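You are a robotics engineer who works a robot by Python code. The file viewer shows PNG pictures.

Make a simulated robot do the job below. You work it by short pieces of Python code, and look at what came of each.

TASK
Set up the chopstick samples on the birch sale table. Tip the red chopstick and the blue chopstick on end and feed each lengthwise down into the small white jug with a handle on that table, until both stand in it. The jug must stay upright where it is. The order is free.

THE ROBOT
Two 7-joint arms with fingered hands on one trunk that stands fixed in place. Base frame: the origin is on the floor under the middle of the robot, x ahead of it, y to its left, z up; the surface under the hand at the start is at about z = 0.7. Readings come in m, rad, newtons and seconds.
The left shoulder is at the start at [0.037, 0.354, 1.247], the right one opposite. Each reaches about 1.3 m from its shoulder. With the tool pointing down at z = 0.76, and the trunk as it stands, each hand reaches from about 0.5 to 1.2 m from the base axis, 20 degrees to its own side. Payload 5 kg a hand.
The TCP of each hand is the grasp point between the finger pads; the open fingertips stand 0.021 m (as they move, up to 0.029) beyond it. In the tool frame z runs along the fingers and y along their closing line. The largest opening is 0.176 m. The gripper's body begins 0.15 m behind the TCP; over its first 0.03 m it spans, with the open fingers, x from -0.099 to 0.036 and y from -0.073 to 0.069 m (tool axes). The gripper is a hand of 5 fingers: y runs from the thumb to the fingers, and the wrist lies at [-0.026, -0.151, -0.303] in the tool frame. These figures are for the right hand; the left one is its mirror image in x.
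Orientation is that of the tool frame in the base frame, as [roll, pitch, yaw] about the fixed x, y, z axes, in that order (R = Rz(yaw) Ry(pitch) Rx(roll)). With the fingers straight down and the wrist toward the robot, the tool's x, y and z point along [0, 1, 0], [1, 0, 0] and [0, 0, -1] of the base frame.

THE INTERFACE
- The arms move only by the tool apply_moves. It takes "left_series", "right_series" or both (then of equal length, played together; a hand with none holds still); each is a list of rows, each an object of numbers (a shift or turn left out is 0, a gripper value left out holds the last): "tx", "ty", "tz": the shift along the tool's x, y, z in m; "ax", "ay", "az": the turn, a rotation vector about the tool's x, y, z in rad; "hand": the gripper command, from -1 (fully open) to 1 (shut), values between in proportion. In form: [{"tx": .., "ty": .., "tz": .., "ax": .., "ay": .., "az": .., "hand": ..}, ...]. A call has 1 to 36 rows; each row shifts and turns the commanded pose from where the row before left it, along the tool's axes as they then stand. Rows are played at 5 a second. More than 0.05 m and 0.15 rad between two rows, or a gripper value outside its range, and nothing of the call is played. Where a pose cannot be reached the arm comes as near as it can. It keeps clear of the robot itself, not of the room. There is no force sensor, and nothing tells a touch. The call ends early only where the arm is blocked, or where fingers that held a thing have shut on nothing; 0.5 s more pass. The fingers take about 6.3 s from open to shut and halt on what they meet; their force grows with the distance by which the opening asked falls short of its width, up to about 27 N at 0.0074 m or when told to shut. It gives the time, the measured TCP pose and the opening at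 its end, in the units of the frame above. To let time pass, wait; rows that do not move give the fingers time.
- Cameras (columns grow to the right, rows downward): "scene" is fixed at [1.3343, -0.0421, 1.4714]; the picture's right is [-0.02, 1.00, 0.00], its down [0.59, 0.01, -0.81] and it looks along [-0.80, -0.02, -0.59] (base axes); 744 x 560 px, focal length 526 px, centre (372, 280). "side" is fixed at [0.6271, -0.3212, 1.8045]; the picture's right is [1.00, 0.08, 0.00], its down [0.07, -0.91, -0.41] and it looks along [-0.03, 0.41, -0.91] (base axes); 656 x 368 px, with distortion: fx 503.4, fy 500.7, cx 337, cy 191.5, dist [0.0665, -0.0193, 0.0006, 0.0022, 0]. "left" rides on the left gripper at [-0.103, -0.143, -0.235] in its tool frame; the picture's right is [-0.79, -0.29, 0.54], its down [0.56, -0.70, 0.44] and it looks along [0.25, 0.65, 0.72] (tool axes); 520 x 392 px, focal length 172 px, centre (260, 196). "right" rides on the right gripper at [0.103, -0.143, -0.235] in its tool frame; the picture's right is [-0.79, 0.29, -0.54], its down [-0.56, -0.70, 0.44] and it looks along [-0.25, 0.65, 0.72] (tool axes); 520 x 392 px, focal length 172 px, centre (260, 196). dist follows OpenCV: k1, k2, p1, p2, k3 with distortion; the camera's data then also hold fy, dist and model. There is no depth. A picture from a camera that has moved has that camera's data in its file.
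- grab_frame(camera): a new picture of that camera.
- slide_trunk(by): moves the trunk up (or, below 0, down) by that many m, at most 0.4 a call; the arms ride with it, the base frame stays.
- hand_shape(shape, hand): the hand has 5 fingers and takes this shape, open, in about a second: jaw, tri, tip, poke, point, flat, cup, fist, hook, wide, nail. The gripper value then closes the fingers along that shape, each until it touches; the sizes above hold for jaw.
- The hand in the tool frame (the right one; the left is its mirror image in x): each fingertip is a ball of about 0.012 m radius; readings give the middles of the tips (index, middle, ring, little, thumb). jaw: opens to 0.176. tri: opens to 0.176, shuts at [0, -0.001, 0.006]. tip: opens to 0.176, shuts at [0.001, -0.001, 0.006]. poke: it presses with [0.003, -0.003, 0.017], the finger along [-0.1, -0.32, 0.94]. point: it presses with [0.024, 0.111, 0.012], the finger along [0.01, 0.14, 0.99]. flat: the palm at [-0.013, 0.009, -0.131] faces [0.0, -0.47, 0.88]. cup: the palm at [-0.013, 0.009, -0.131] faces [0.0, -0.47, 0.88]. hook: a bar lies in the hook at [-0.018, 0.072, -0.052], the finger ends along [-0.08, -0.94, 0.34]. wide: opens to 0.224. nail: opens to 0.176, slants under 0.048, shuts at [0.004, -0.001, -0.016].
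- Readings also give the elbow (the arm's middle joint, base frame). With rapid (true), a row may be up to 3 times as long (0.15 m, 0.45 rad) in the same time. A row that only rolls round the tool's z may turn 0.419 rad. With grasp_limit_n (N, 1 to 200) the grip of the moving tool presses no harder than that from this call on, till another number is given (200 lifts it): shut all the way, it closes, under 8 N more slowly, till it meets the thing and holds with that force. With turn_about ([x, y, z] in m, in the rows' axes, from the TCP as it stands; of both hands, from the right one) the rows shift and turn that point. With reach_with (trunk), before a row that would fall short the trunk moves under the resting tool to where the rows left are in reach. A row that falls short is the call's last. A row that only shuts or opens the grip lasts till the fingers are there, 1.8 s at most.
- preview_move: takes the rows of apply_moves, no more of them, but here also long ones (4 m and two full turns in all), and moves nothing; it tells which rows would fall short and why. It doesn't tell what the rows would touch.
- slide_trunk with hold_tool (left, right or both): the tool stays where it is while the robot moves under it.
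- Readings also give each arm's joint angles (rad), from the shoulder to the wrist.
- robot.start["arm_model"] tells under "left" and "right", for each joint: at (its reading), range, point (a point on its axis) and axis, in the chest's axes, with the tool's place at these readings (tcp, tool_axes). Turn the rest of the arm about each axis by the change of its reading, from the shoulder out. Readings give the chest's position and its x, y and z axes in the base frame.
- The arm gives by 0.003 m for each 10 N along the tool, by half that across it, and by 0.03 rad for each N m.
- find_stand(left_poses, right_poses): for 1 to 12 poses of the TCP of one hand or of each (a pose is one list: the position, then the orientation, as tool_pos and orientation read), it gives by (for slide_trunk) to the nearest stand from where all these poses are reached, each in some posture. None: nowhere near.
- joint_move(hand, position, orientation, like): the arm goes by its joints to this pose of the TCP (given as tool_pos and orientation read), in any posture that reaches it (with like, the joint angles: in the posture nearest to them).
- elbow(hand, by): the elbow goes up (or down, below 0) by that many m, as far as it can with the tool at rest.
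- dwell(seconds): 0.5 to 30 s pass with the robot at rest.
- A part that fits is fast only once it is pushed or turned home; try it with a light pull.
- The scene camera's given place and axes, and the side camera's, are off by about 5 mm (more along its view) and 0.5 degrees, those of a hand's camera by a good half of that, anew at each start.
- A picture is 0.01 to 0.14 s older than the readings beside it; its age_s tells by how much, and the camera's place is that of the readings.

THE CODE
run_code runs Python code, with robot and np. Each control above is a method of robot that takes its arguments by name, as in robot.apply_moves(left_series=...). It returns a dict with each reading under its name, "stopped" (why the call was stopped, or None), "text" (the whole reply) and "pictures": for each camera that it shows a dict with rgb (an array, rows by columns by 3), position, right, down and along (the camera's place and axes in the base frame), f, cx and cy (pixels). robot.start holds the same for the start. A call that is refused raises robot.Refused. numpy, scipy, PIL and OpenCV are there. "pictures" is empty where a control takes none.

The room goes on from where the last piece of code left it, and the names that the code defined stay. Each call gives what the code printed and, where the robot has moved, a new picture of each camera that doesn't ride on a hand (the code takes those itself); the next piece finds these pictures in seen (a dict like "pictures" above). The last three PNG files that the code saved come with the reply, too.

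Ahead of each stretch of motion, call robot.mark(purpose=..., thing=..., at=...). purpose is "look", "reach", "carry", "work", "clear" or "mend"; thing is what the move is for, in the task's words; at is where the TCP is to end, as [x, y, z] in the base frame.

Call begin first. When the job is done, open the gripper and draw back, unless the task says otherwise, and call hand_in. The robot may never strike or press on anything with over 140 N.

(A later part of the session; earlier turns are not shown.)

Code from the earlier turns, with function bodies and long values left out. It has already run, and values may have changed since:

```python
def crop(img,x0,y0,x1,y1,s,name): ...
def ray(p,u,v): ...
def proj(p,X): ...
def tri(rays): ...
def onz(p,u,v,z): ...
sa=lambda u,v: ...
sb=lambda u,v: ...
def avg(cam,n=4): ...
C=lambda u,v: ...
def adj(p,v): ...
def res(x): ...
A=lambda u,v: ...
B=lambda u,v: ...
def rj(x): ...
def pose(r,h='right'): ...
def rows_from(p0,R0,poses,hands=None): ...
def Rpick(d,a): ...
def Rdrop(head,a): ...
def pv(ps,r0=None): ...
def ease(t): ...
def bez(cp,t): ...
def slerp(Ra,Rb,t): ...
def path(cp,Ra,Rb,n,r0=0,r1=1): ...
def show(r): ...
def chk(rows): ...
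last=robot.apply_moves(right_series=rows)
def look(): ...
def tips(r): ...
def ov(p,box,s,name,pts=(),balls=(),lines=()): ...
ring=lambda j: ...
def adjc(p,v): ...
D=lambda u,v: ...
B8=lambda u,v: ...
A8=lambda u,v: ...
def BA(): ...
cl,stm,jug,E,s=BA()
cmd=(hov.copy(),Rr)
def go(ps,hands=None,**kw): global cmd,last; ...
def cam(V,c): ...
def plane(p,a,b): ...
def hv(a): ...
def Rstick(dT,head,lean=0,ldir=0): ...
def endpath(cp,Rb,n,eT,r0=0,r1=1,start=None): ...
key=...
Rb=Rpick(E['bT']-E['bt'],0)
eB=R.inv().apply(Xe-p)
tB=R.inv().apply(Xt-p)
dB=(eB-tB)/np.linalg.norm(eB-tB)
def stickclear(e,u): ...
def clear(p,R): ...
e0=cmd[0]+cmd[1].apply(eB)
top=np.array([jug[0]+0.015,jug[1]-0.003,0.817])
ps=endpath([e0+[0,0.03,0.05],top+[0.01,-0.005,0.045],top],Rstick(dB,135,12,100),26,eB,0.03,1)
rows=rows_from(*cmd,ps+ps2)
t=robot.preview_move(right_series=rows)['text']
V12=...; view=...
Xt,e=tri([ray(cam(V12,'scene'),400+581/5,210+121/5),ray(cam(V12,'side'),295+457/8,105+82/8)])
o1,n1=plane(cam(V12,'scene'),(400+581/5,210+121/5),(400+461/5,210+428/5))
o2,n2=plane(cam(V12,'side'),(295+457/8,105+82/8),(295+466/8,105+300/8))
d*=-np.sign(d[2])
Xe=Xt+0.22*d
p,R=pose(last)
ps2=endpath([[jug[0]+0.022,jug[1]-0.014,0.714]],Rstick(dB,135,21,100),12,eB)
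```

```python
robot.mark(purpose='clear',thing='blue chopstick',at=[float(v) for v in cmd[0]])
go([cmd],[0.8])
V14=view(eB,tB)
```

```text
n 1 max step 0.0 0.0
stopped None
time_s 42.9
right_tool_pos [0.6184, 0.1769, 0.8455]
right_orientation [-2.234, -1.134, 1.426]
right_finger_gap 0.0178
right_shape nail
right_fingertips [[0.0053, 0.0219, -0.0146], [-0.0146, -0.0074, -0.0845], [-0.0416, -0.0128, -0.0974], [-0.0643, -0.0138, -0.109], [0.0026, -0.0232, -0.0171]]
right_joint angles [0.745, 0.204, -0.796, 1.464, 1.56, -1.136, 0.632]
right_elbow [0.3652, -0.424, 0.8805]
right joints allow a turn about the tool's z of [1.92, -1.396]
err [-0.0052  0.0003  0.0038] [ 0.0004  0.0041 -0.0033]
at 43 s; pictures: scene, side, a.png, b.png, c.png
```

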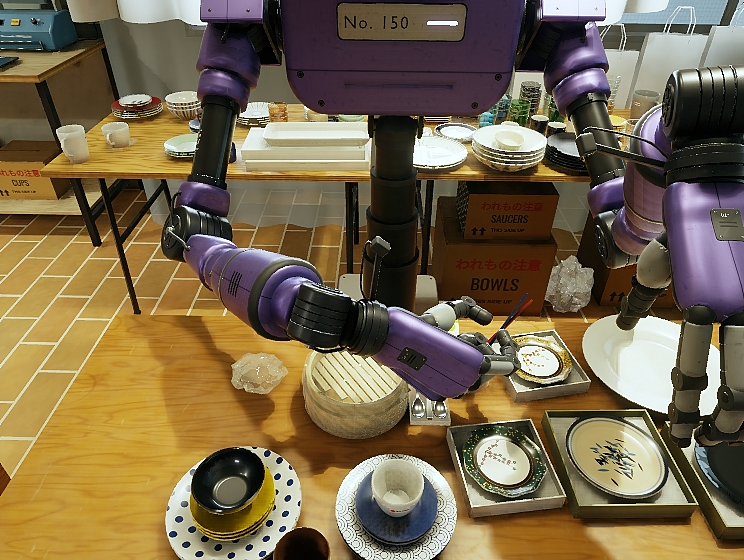

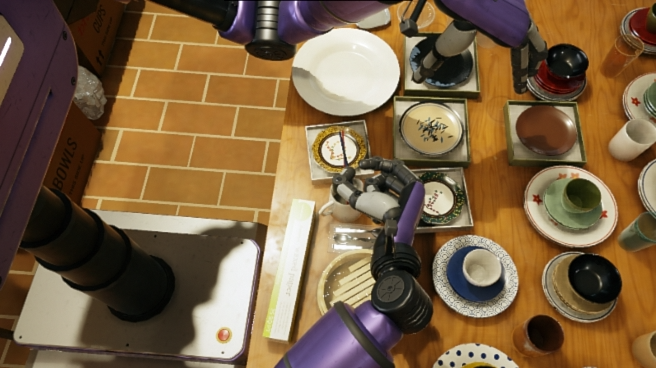

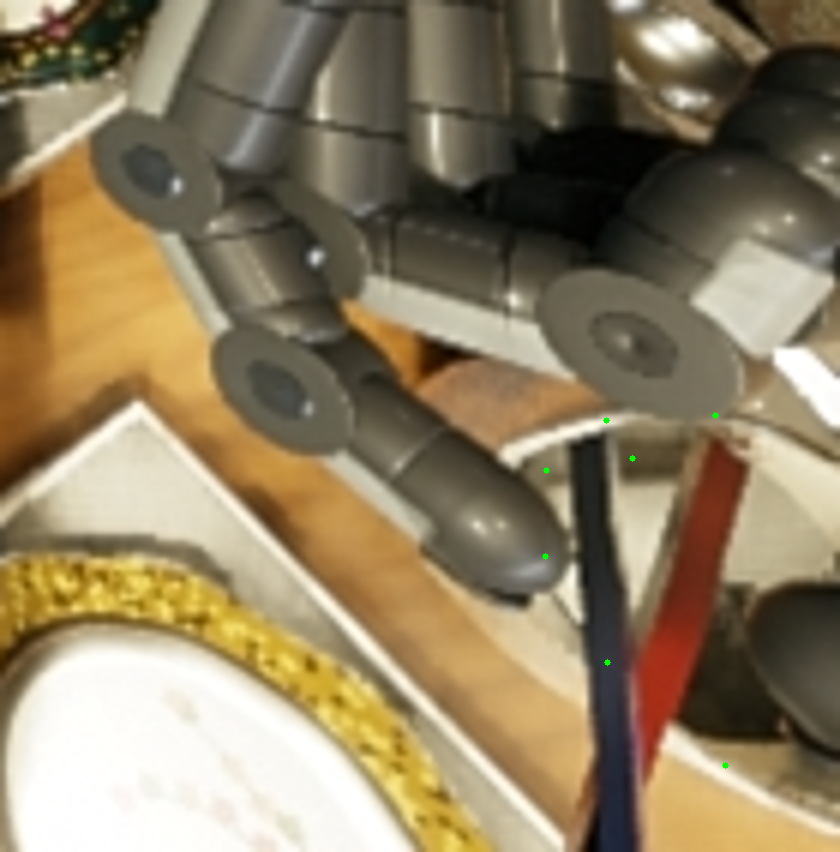

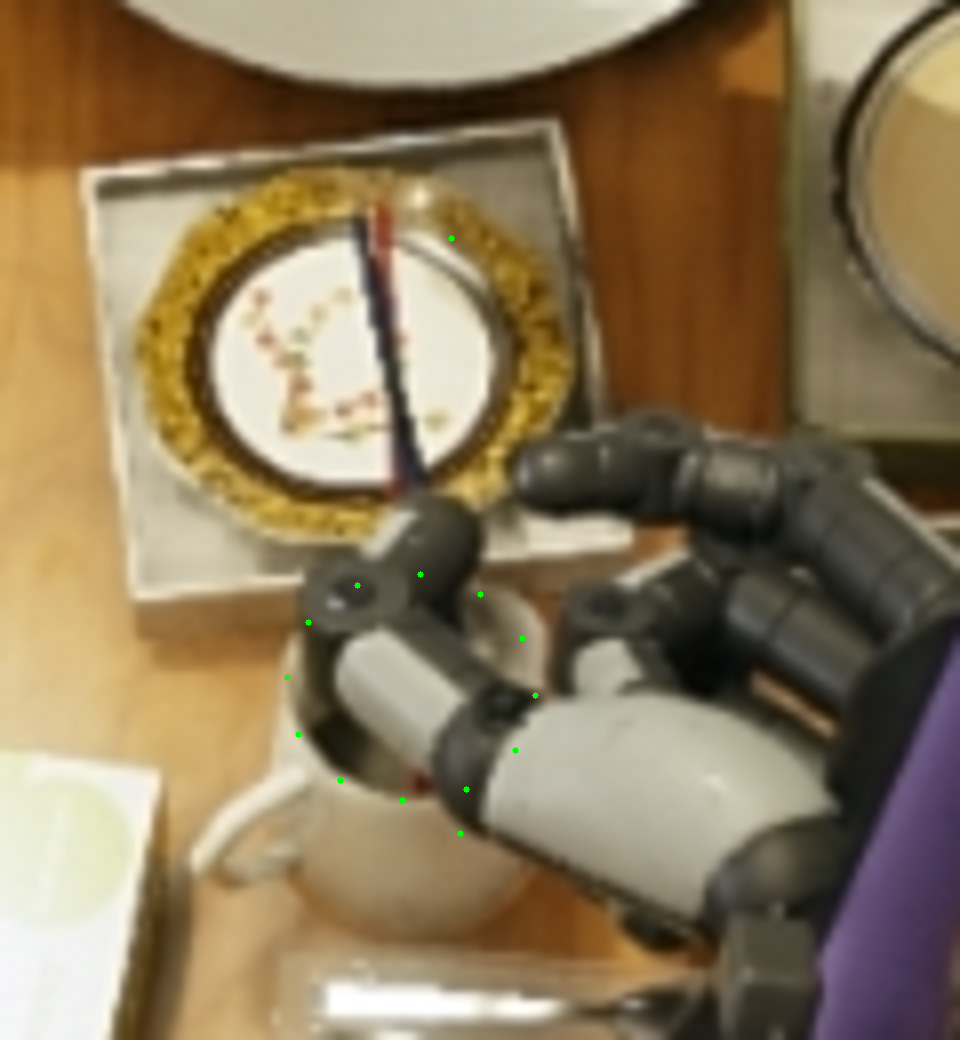

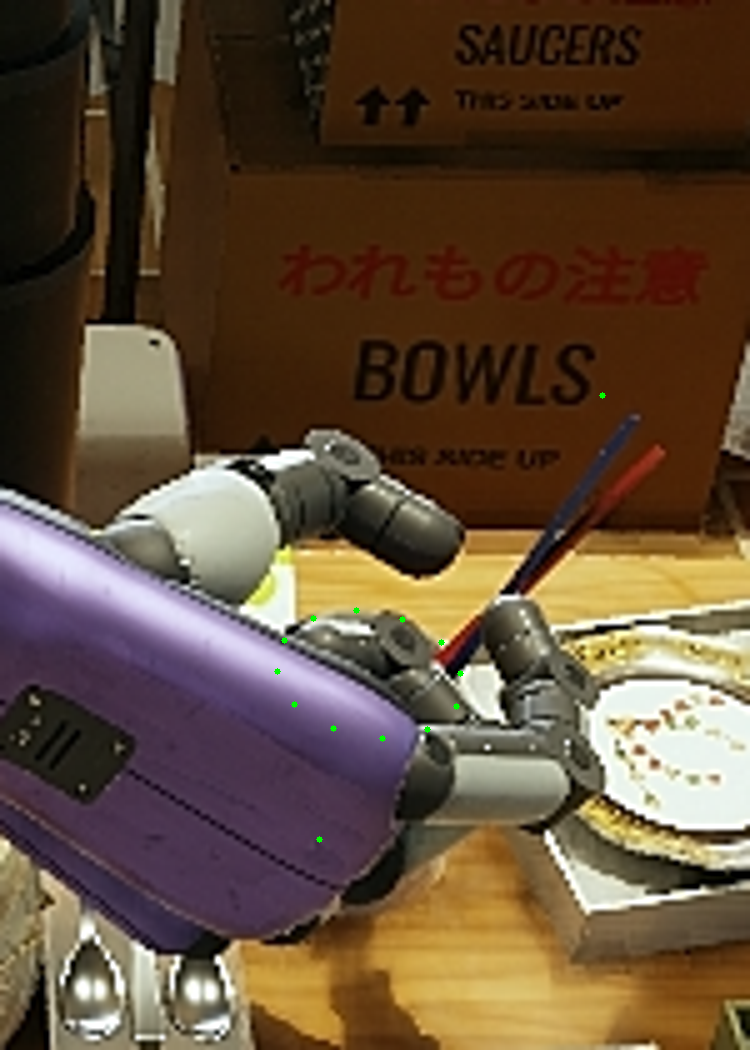

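```python
fin=np.array([0.72,-0.08,1.01])
ps=path([cmd[0],cmd[0]+[0.06,-0.06,0.09],fin],cmd[1],slerp(cmd[1],Rb,0.3),18,0.2,1)
print([min(v[0] for v in clear(*q).values()) for q in ps])
t=robot.preview_move(right_series=rows_from(*cmd,ps))['text'];print(t[:60])
if t.startswith('every row'):
    robot.mark(purpose='clear',thing='blue chopstick',at=fin.tolist())
    go(ps,[None]*4+[-1]*14)
    V15=look()
    ov(cam(V15,'left'),(380,250,520,392),6,'a.png',ring(jug))
    ov(cam(V15,'side'),(295,105,415,235),8,'b.png',ring(jug))
    ov(cam(V15,'scene'),(420,280,550,410),8,'c.png',ring(jug))
```

```text
[0.024, 0.027, 0.032, 0.04, 0.051, 0.058, 0.064, 0.074, 0.087, 0.103, 0.119, 0.136, 0.152, 0.168, 0.181, 0.191, 0.198, 0.201]
every row is in reach
right fingertips at the last pose, as 
n 18 max step 0.028014728772476932 0.05000934009072156
stopped None
time_s 47.0
right_tool_pos [0.7161, -0.0817, 1.0111]
right_orientation [-2.911, -0.909, 2.28]
right_finger_gap 0.1622
right_shape nail
right_fingertips [[-0.0003, 0.1001, 0.0048], [-0.0141, -0.0054, -0.0816], [-0.0433, -0.0119, -0.0971], [-0.0643, -0.0137, -0.1084], [0.0006, -0.1013, 0.0043]]
right_joint angles [1.072, 0.426, -0.653, 1.393, 1.756, -1.555, 0.253]
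right_elbow [0.4433, -0.5426, 1.023]
right joints allow a turn about the tool's z of [2.269, -1.222]
err [-0.0039 -0.0017  0.0011] [ 0.0041 -0.0032 -0.0018]
at 47 s; pictures: scene, side, a.png, b.png, c.png
```

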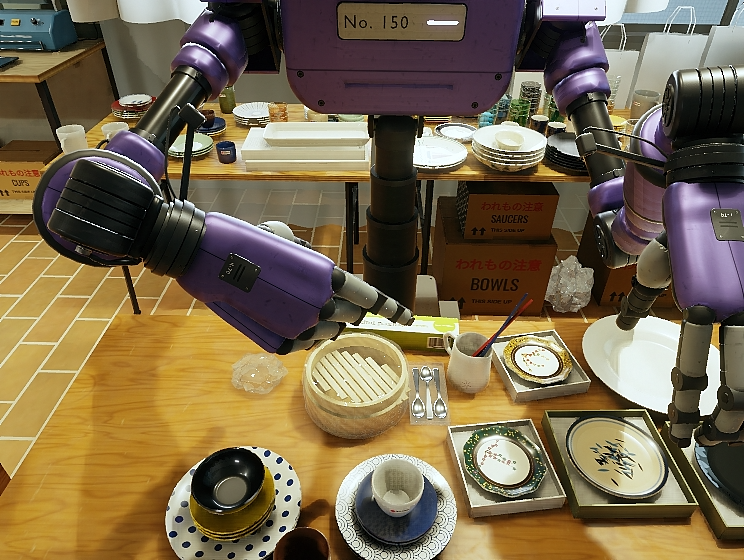

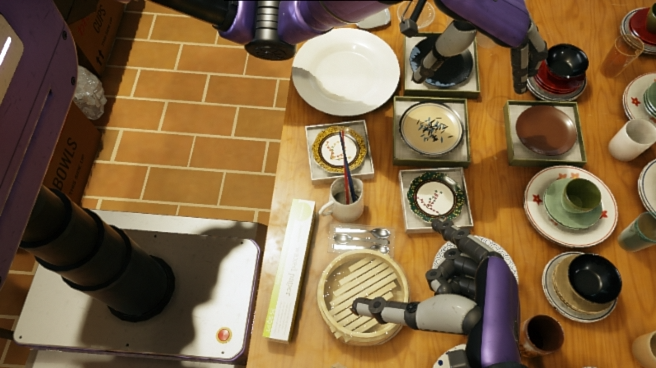

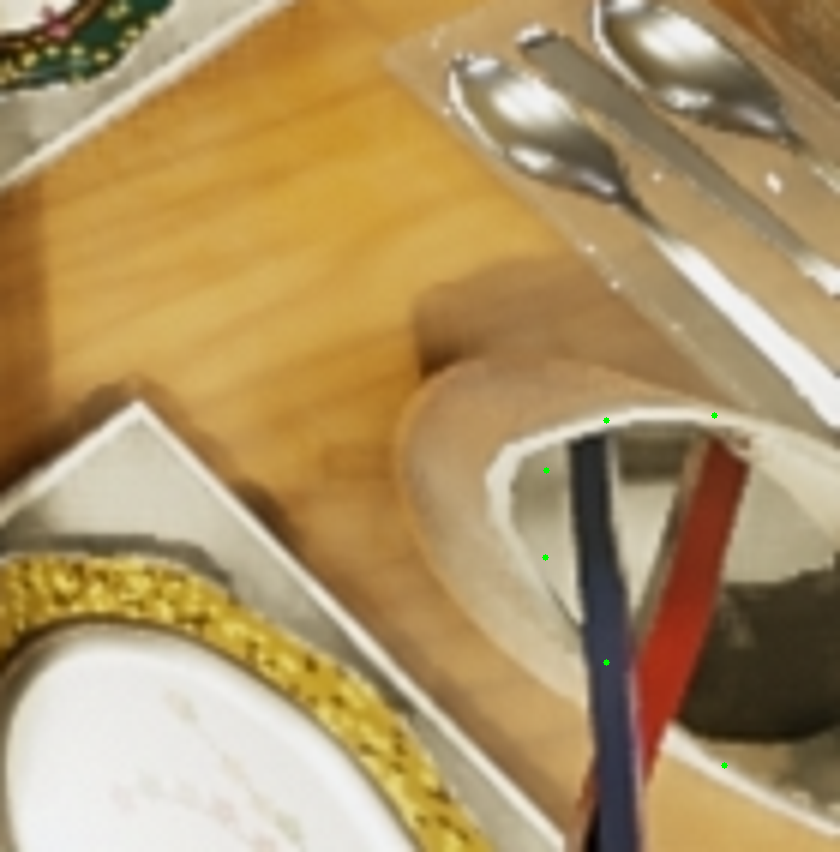

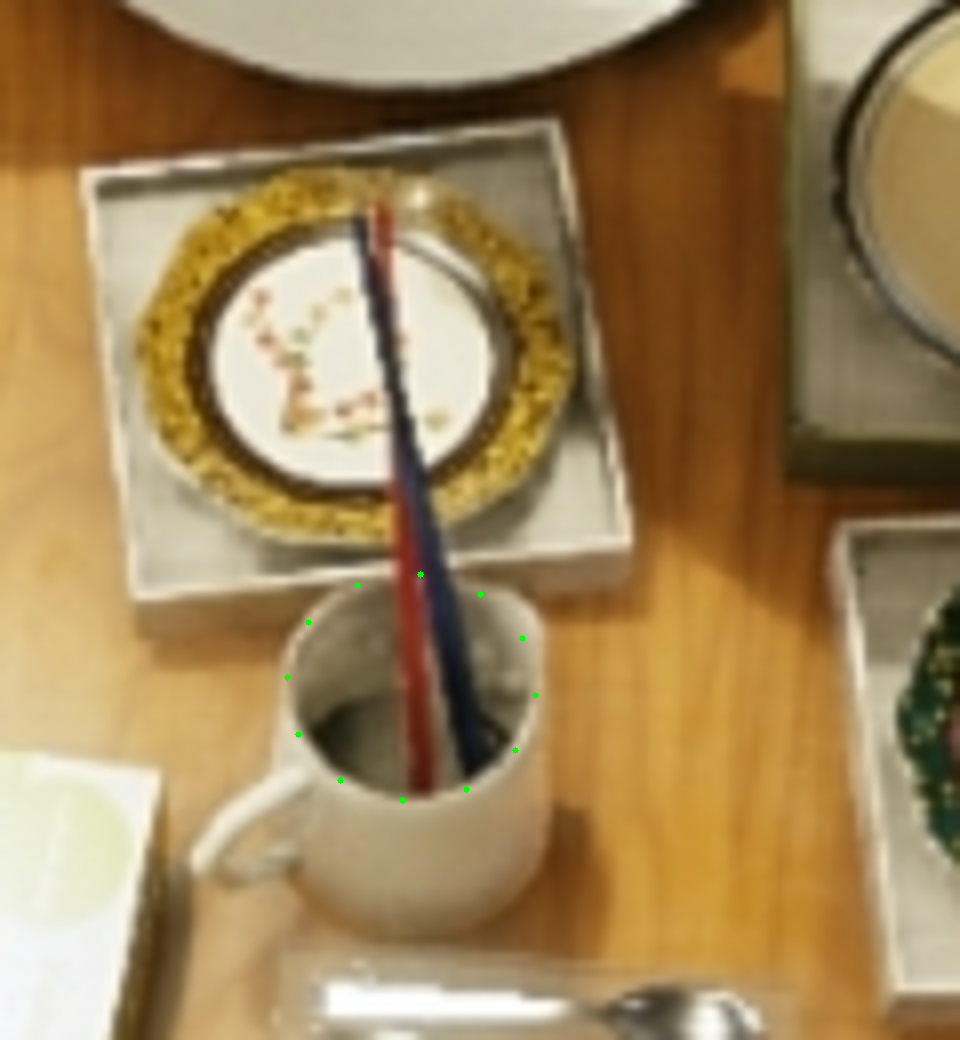

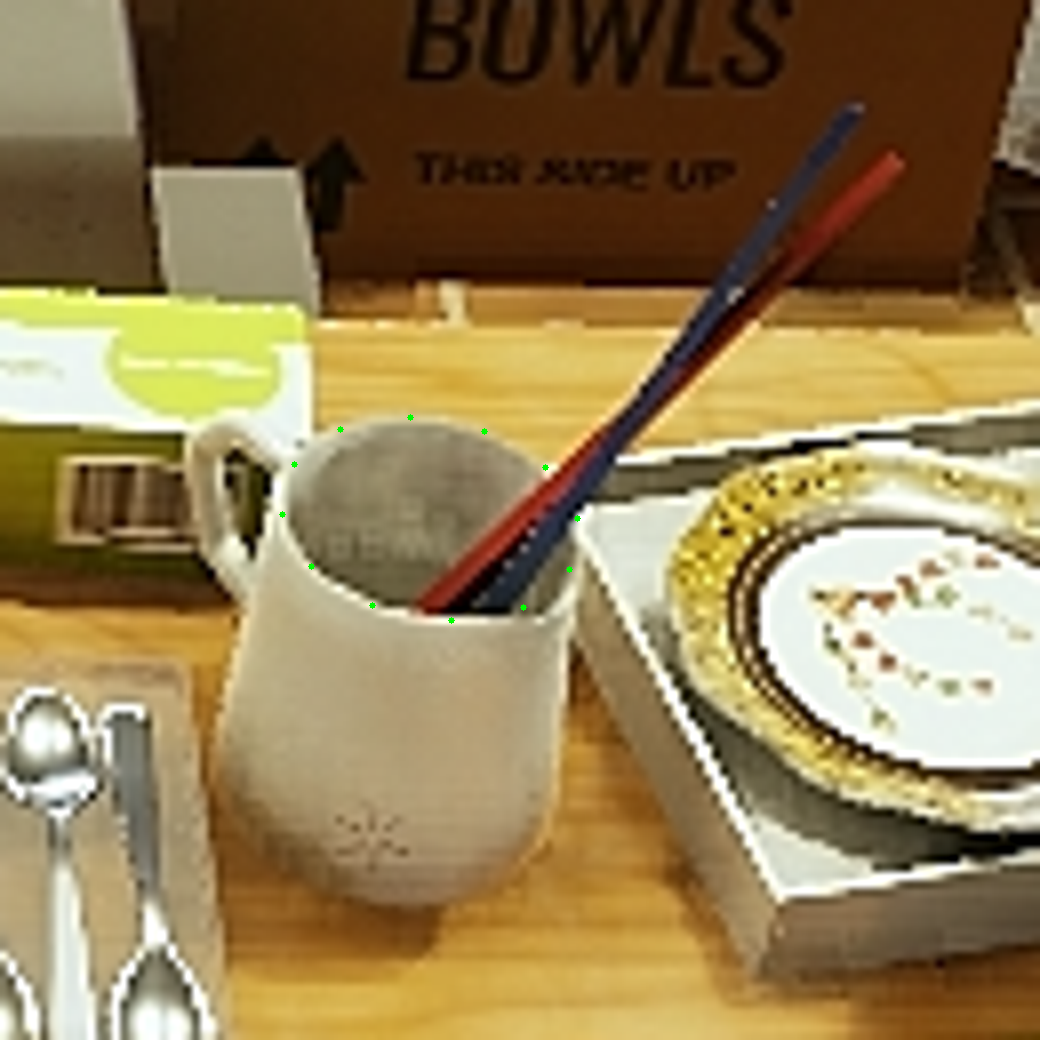

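```python
S=lambda u,v:(420+u/8,280+v/8);Dd=lambda u,v:(295+u/8,105+v/8)
for n,a,a2,b,b2 in[('red',(898,157),(428,605),(379,203),(422,785)),('blue',(856,107),(487,607),(357,215),(477,770))]:
    X,e=tri([ray(cam(V15,'scene'),*S(*a)),ray(cam(V15,'side'),*Dd(*b))])
    d=np.cross(plane(cam(V15,'scene'),S(*a),S(*a2))[1],plane(cam(V15,'side'),Dd(*b),Dd(*b2))[1]);d/=np.linalg.norm(d);d*=-np.sign(d[2])
    B_=X+0.219*d;print(n,X,B_,np.hypot(*(B_[:2]-jug[:2])),np.degrees(np.arccos(-d[2])))
```

```text
red [0.595  0.2354 0.8847] [0.6222 0.1035 0.712 ] 0.03737095182244631 37.92759064055059
blue [0.59   0.2253 0.8947] [0.6409 0.1178 0.7108] 0.03593125011966134 32.885006881490035
at 47 s; pictures: none, as the robot has not moved
```

Request:
hand_in()

```text
Handed in.
```

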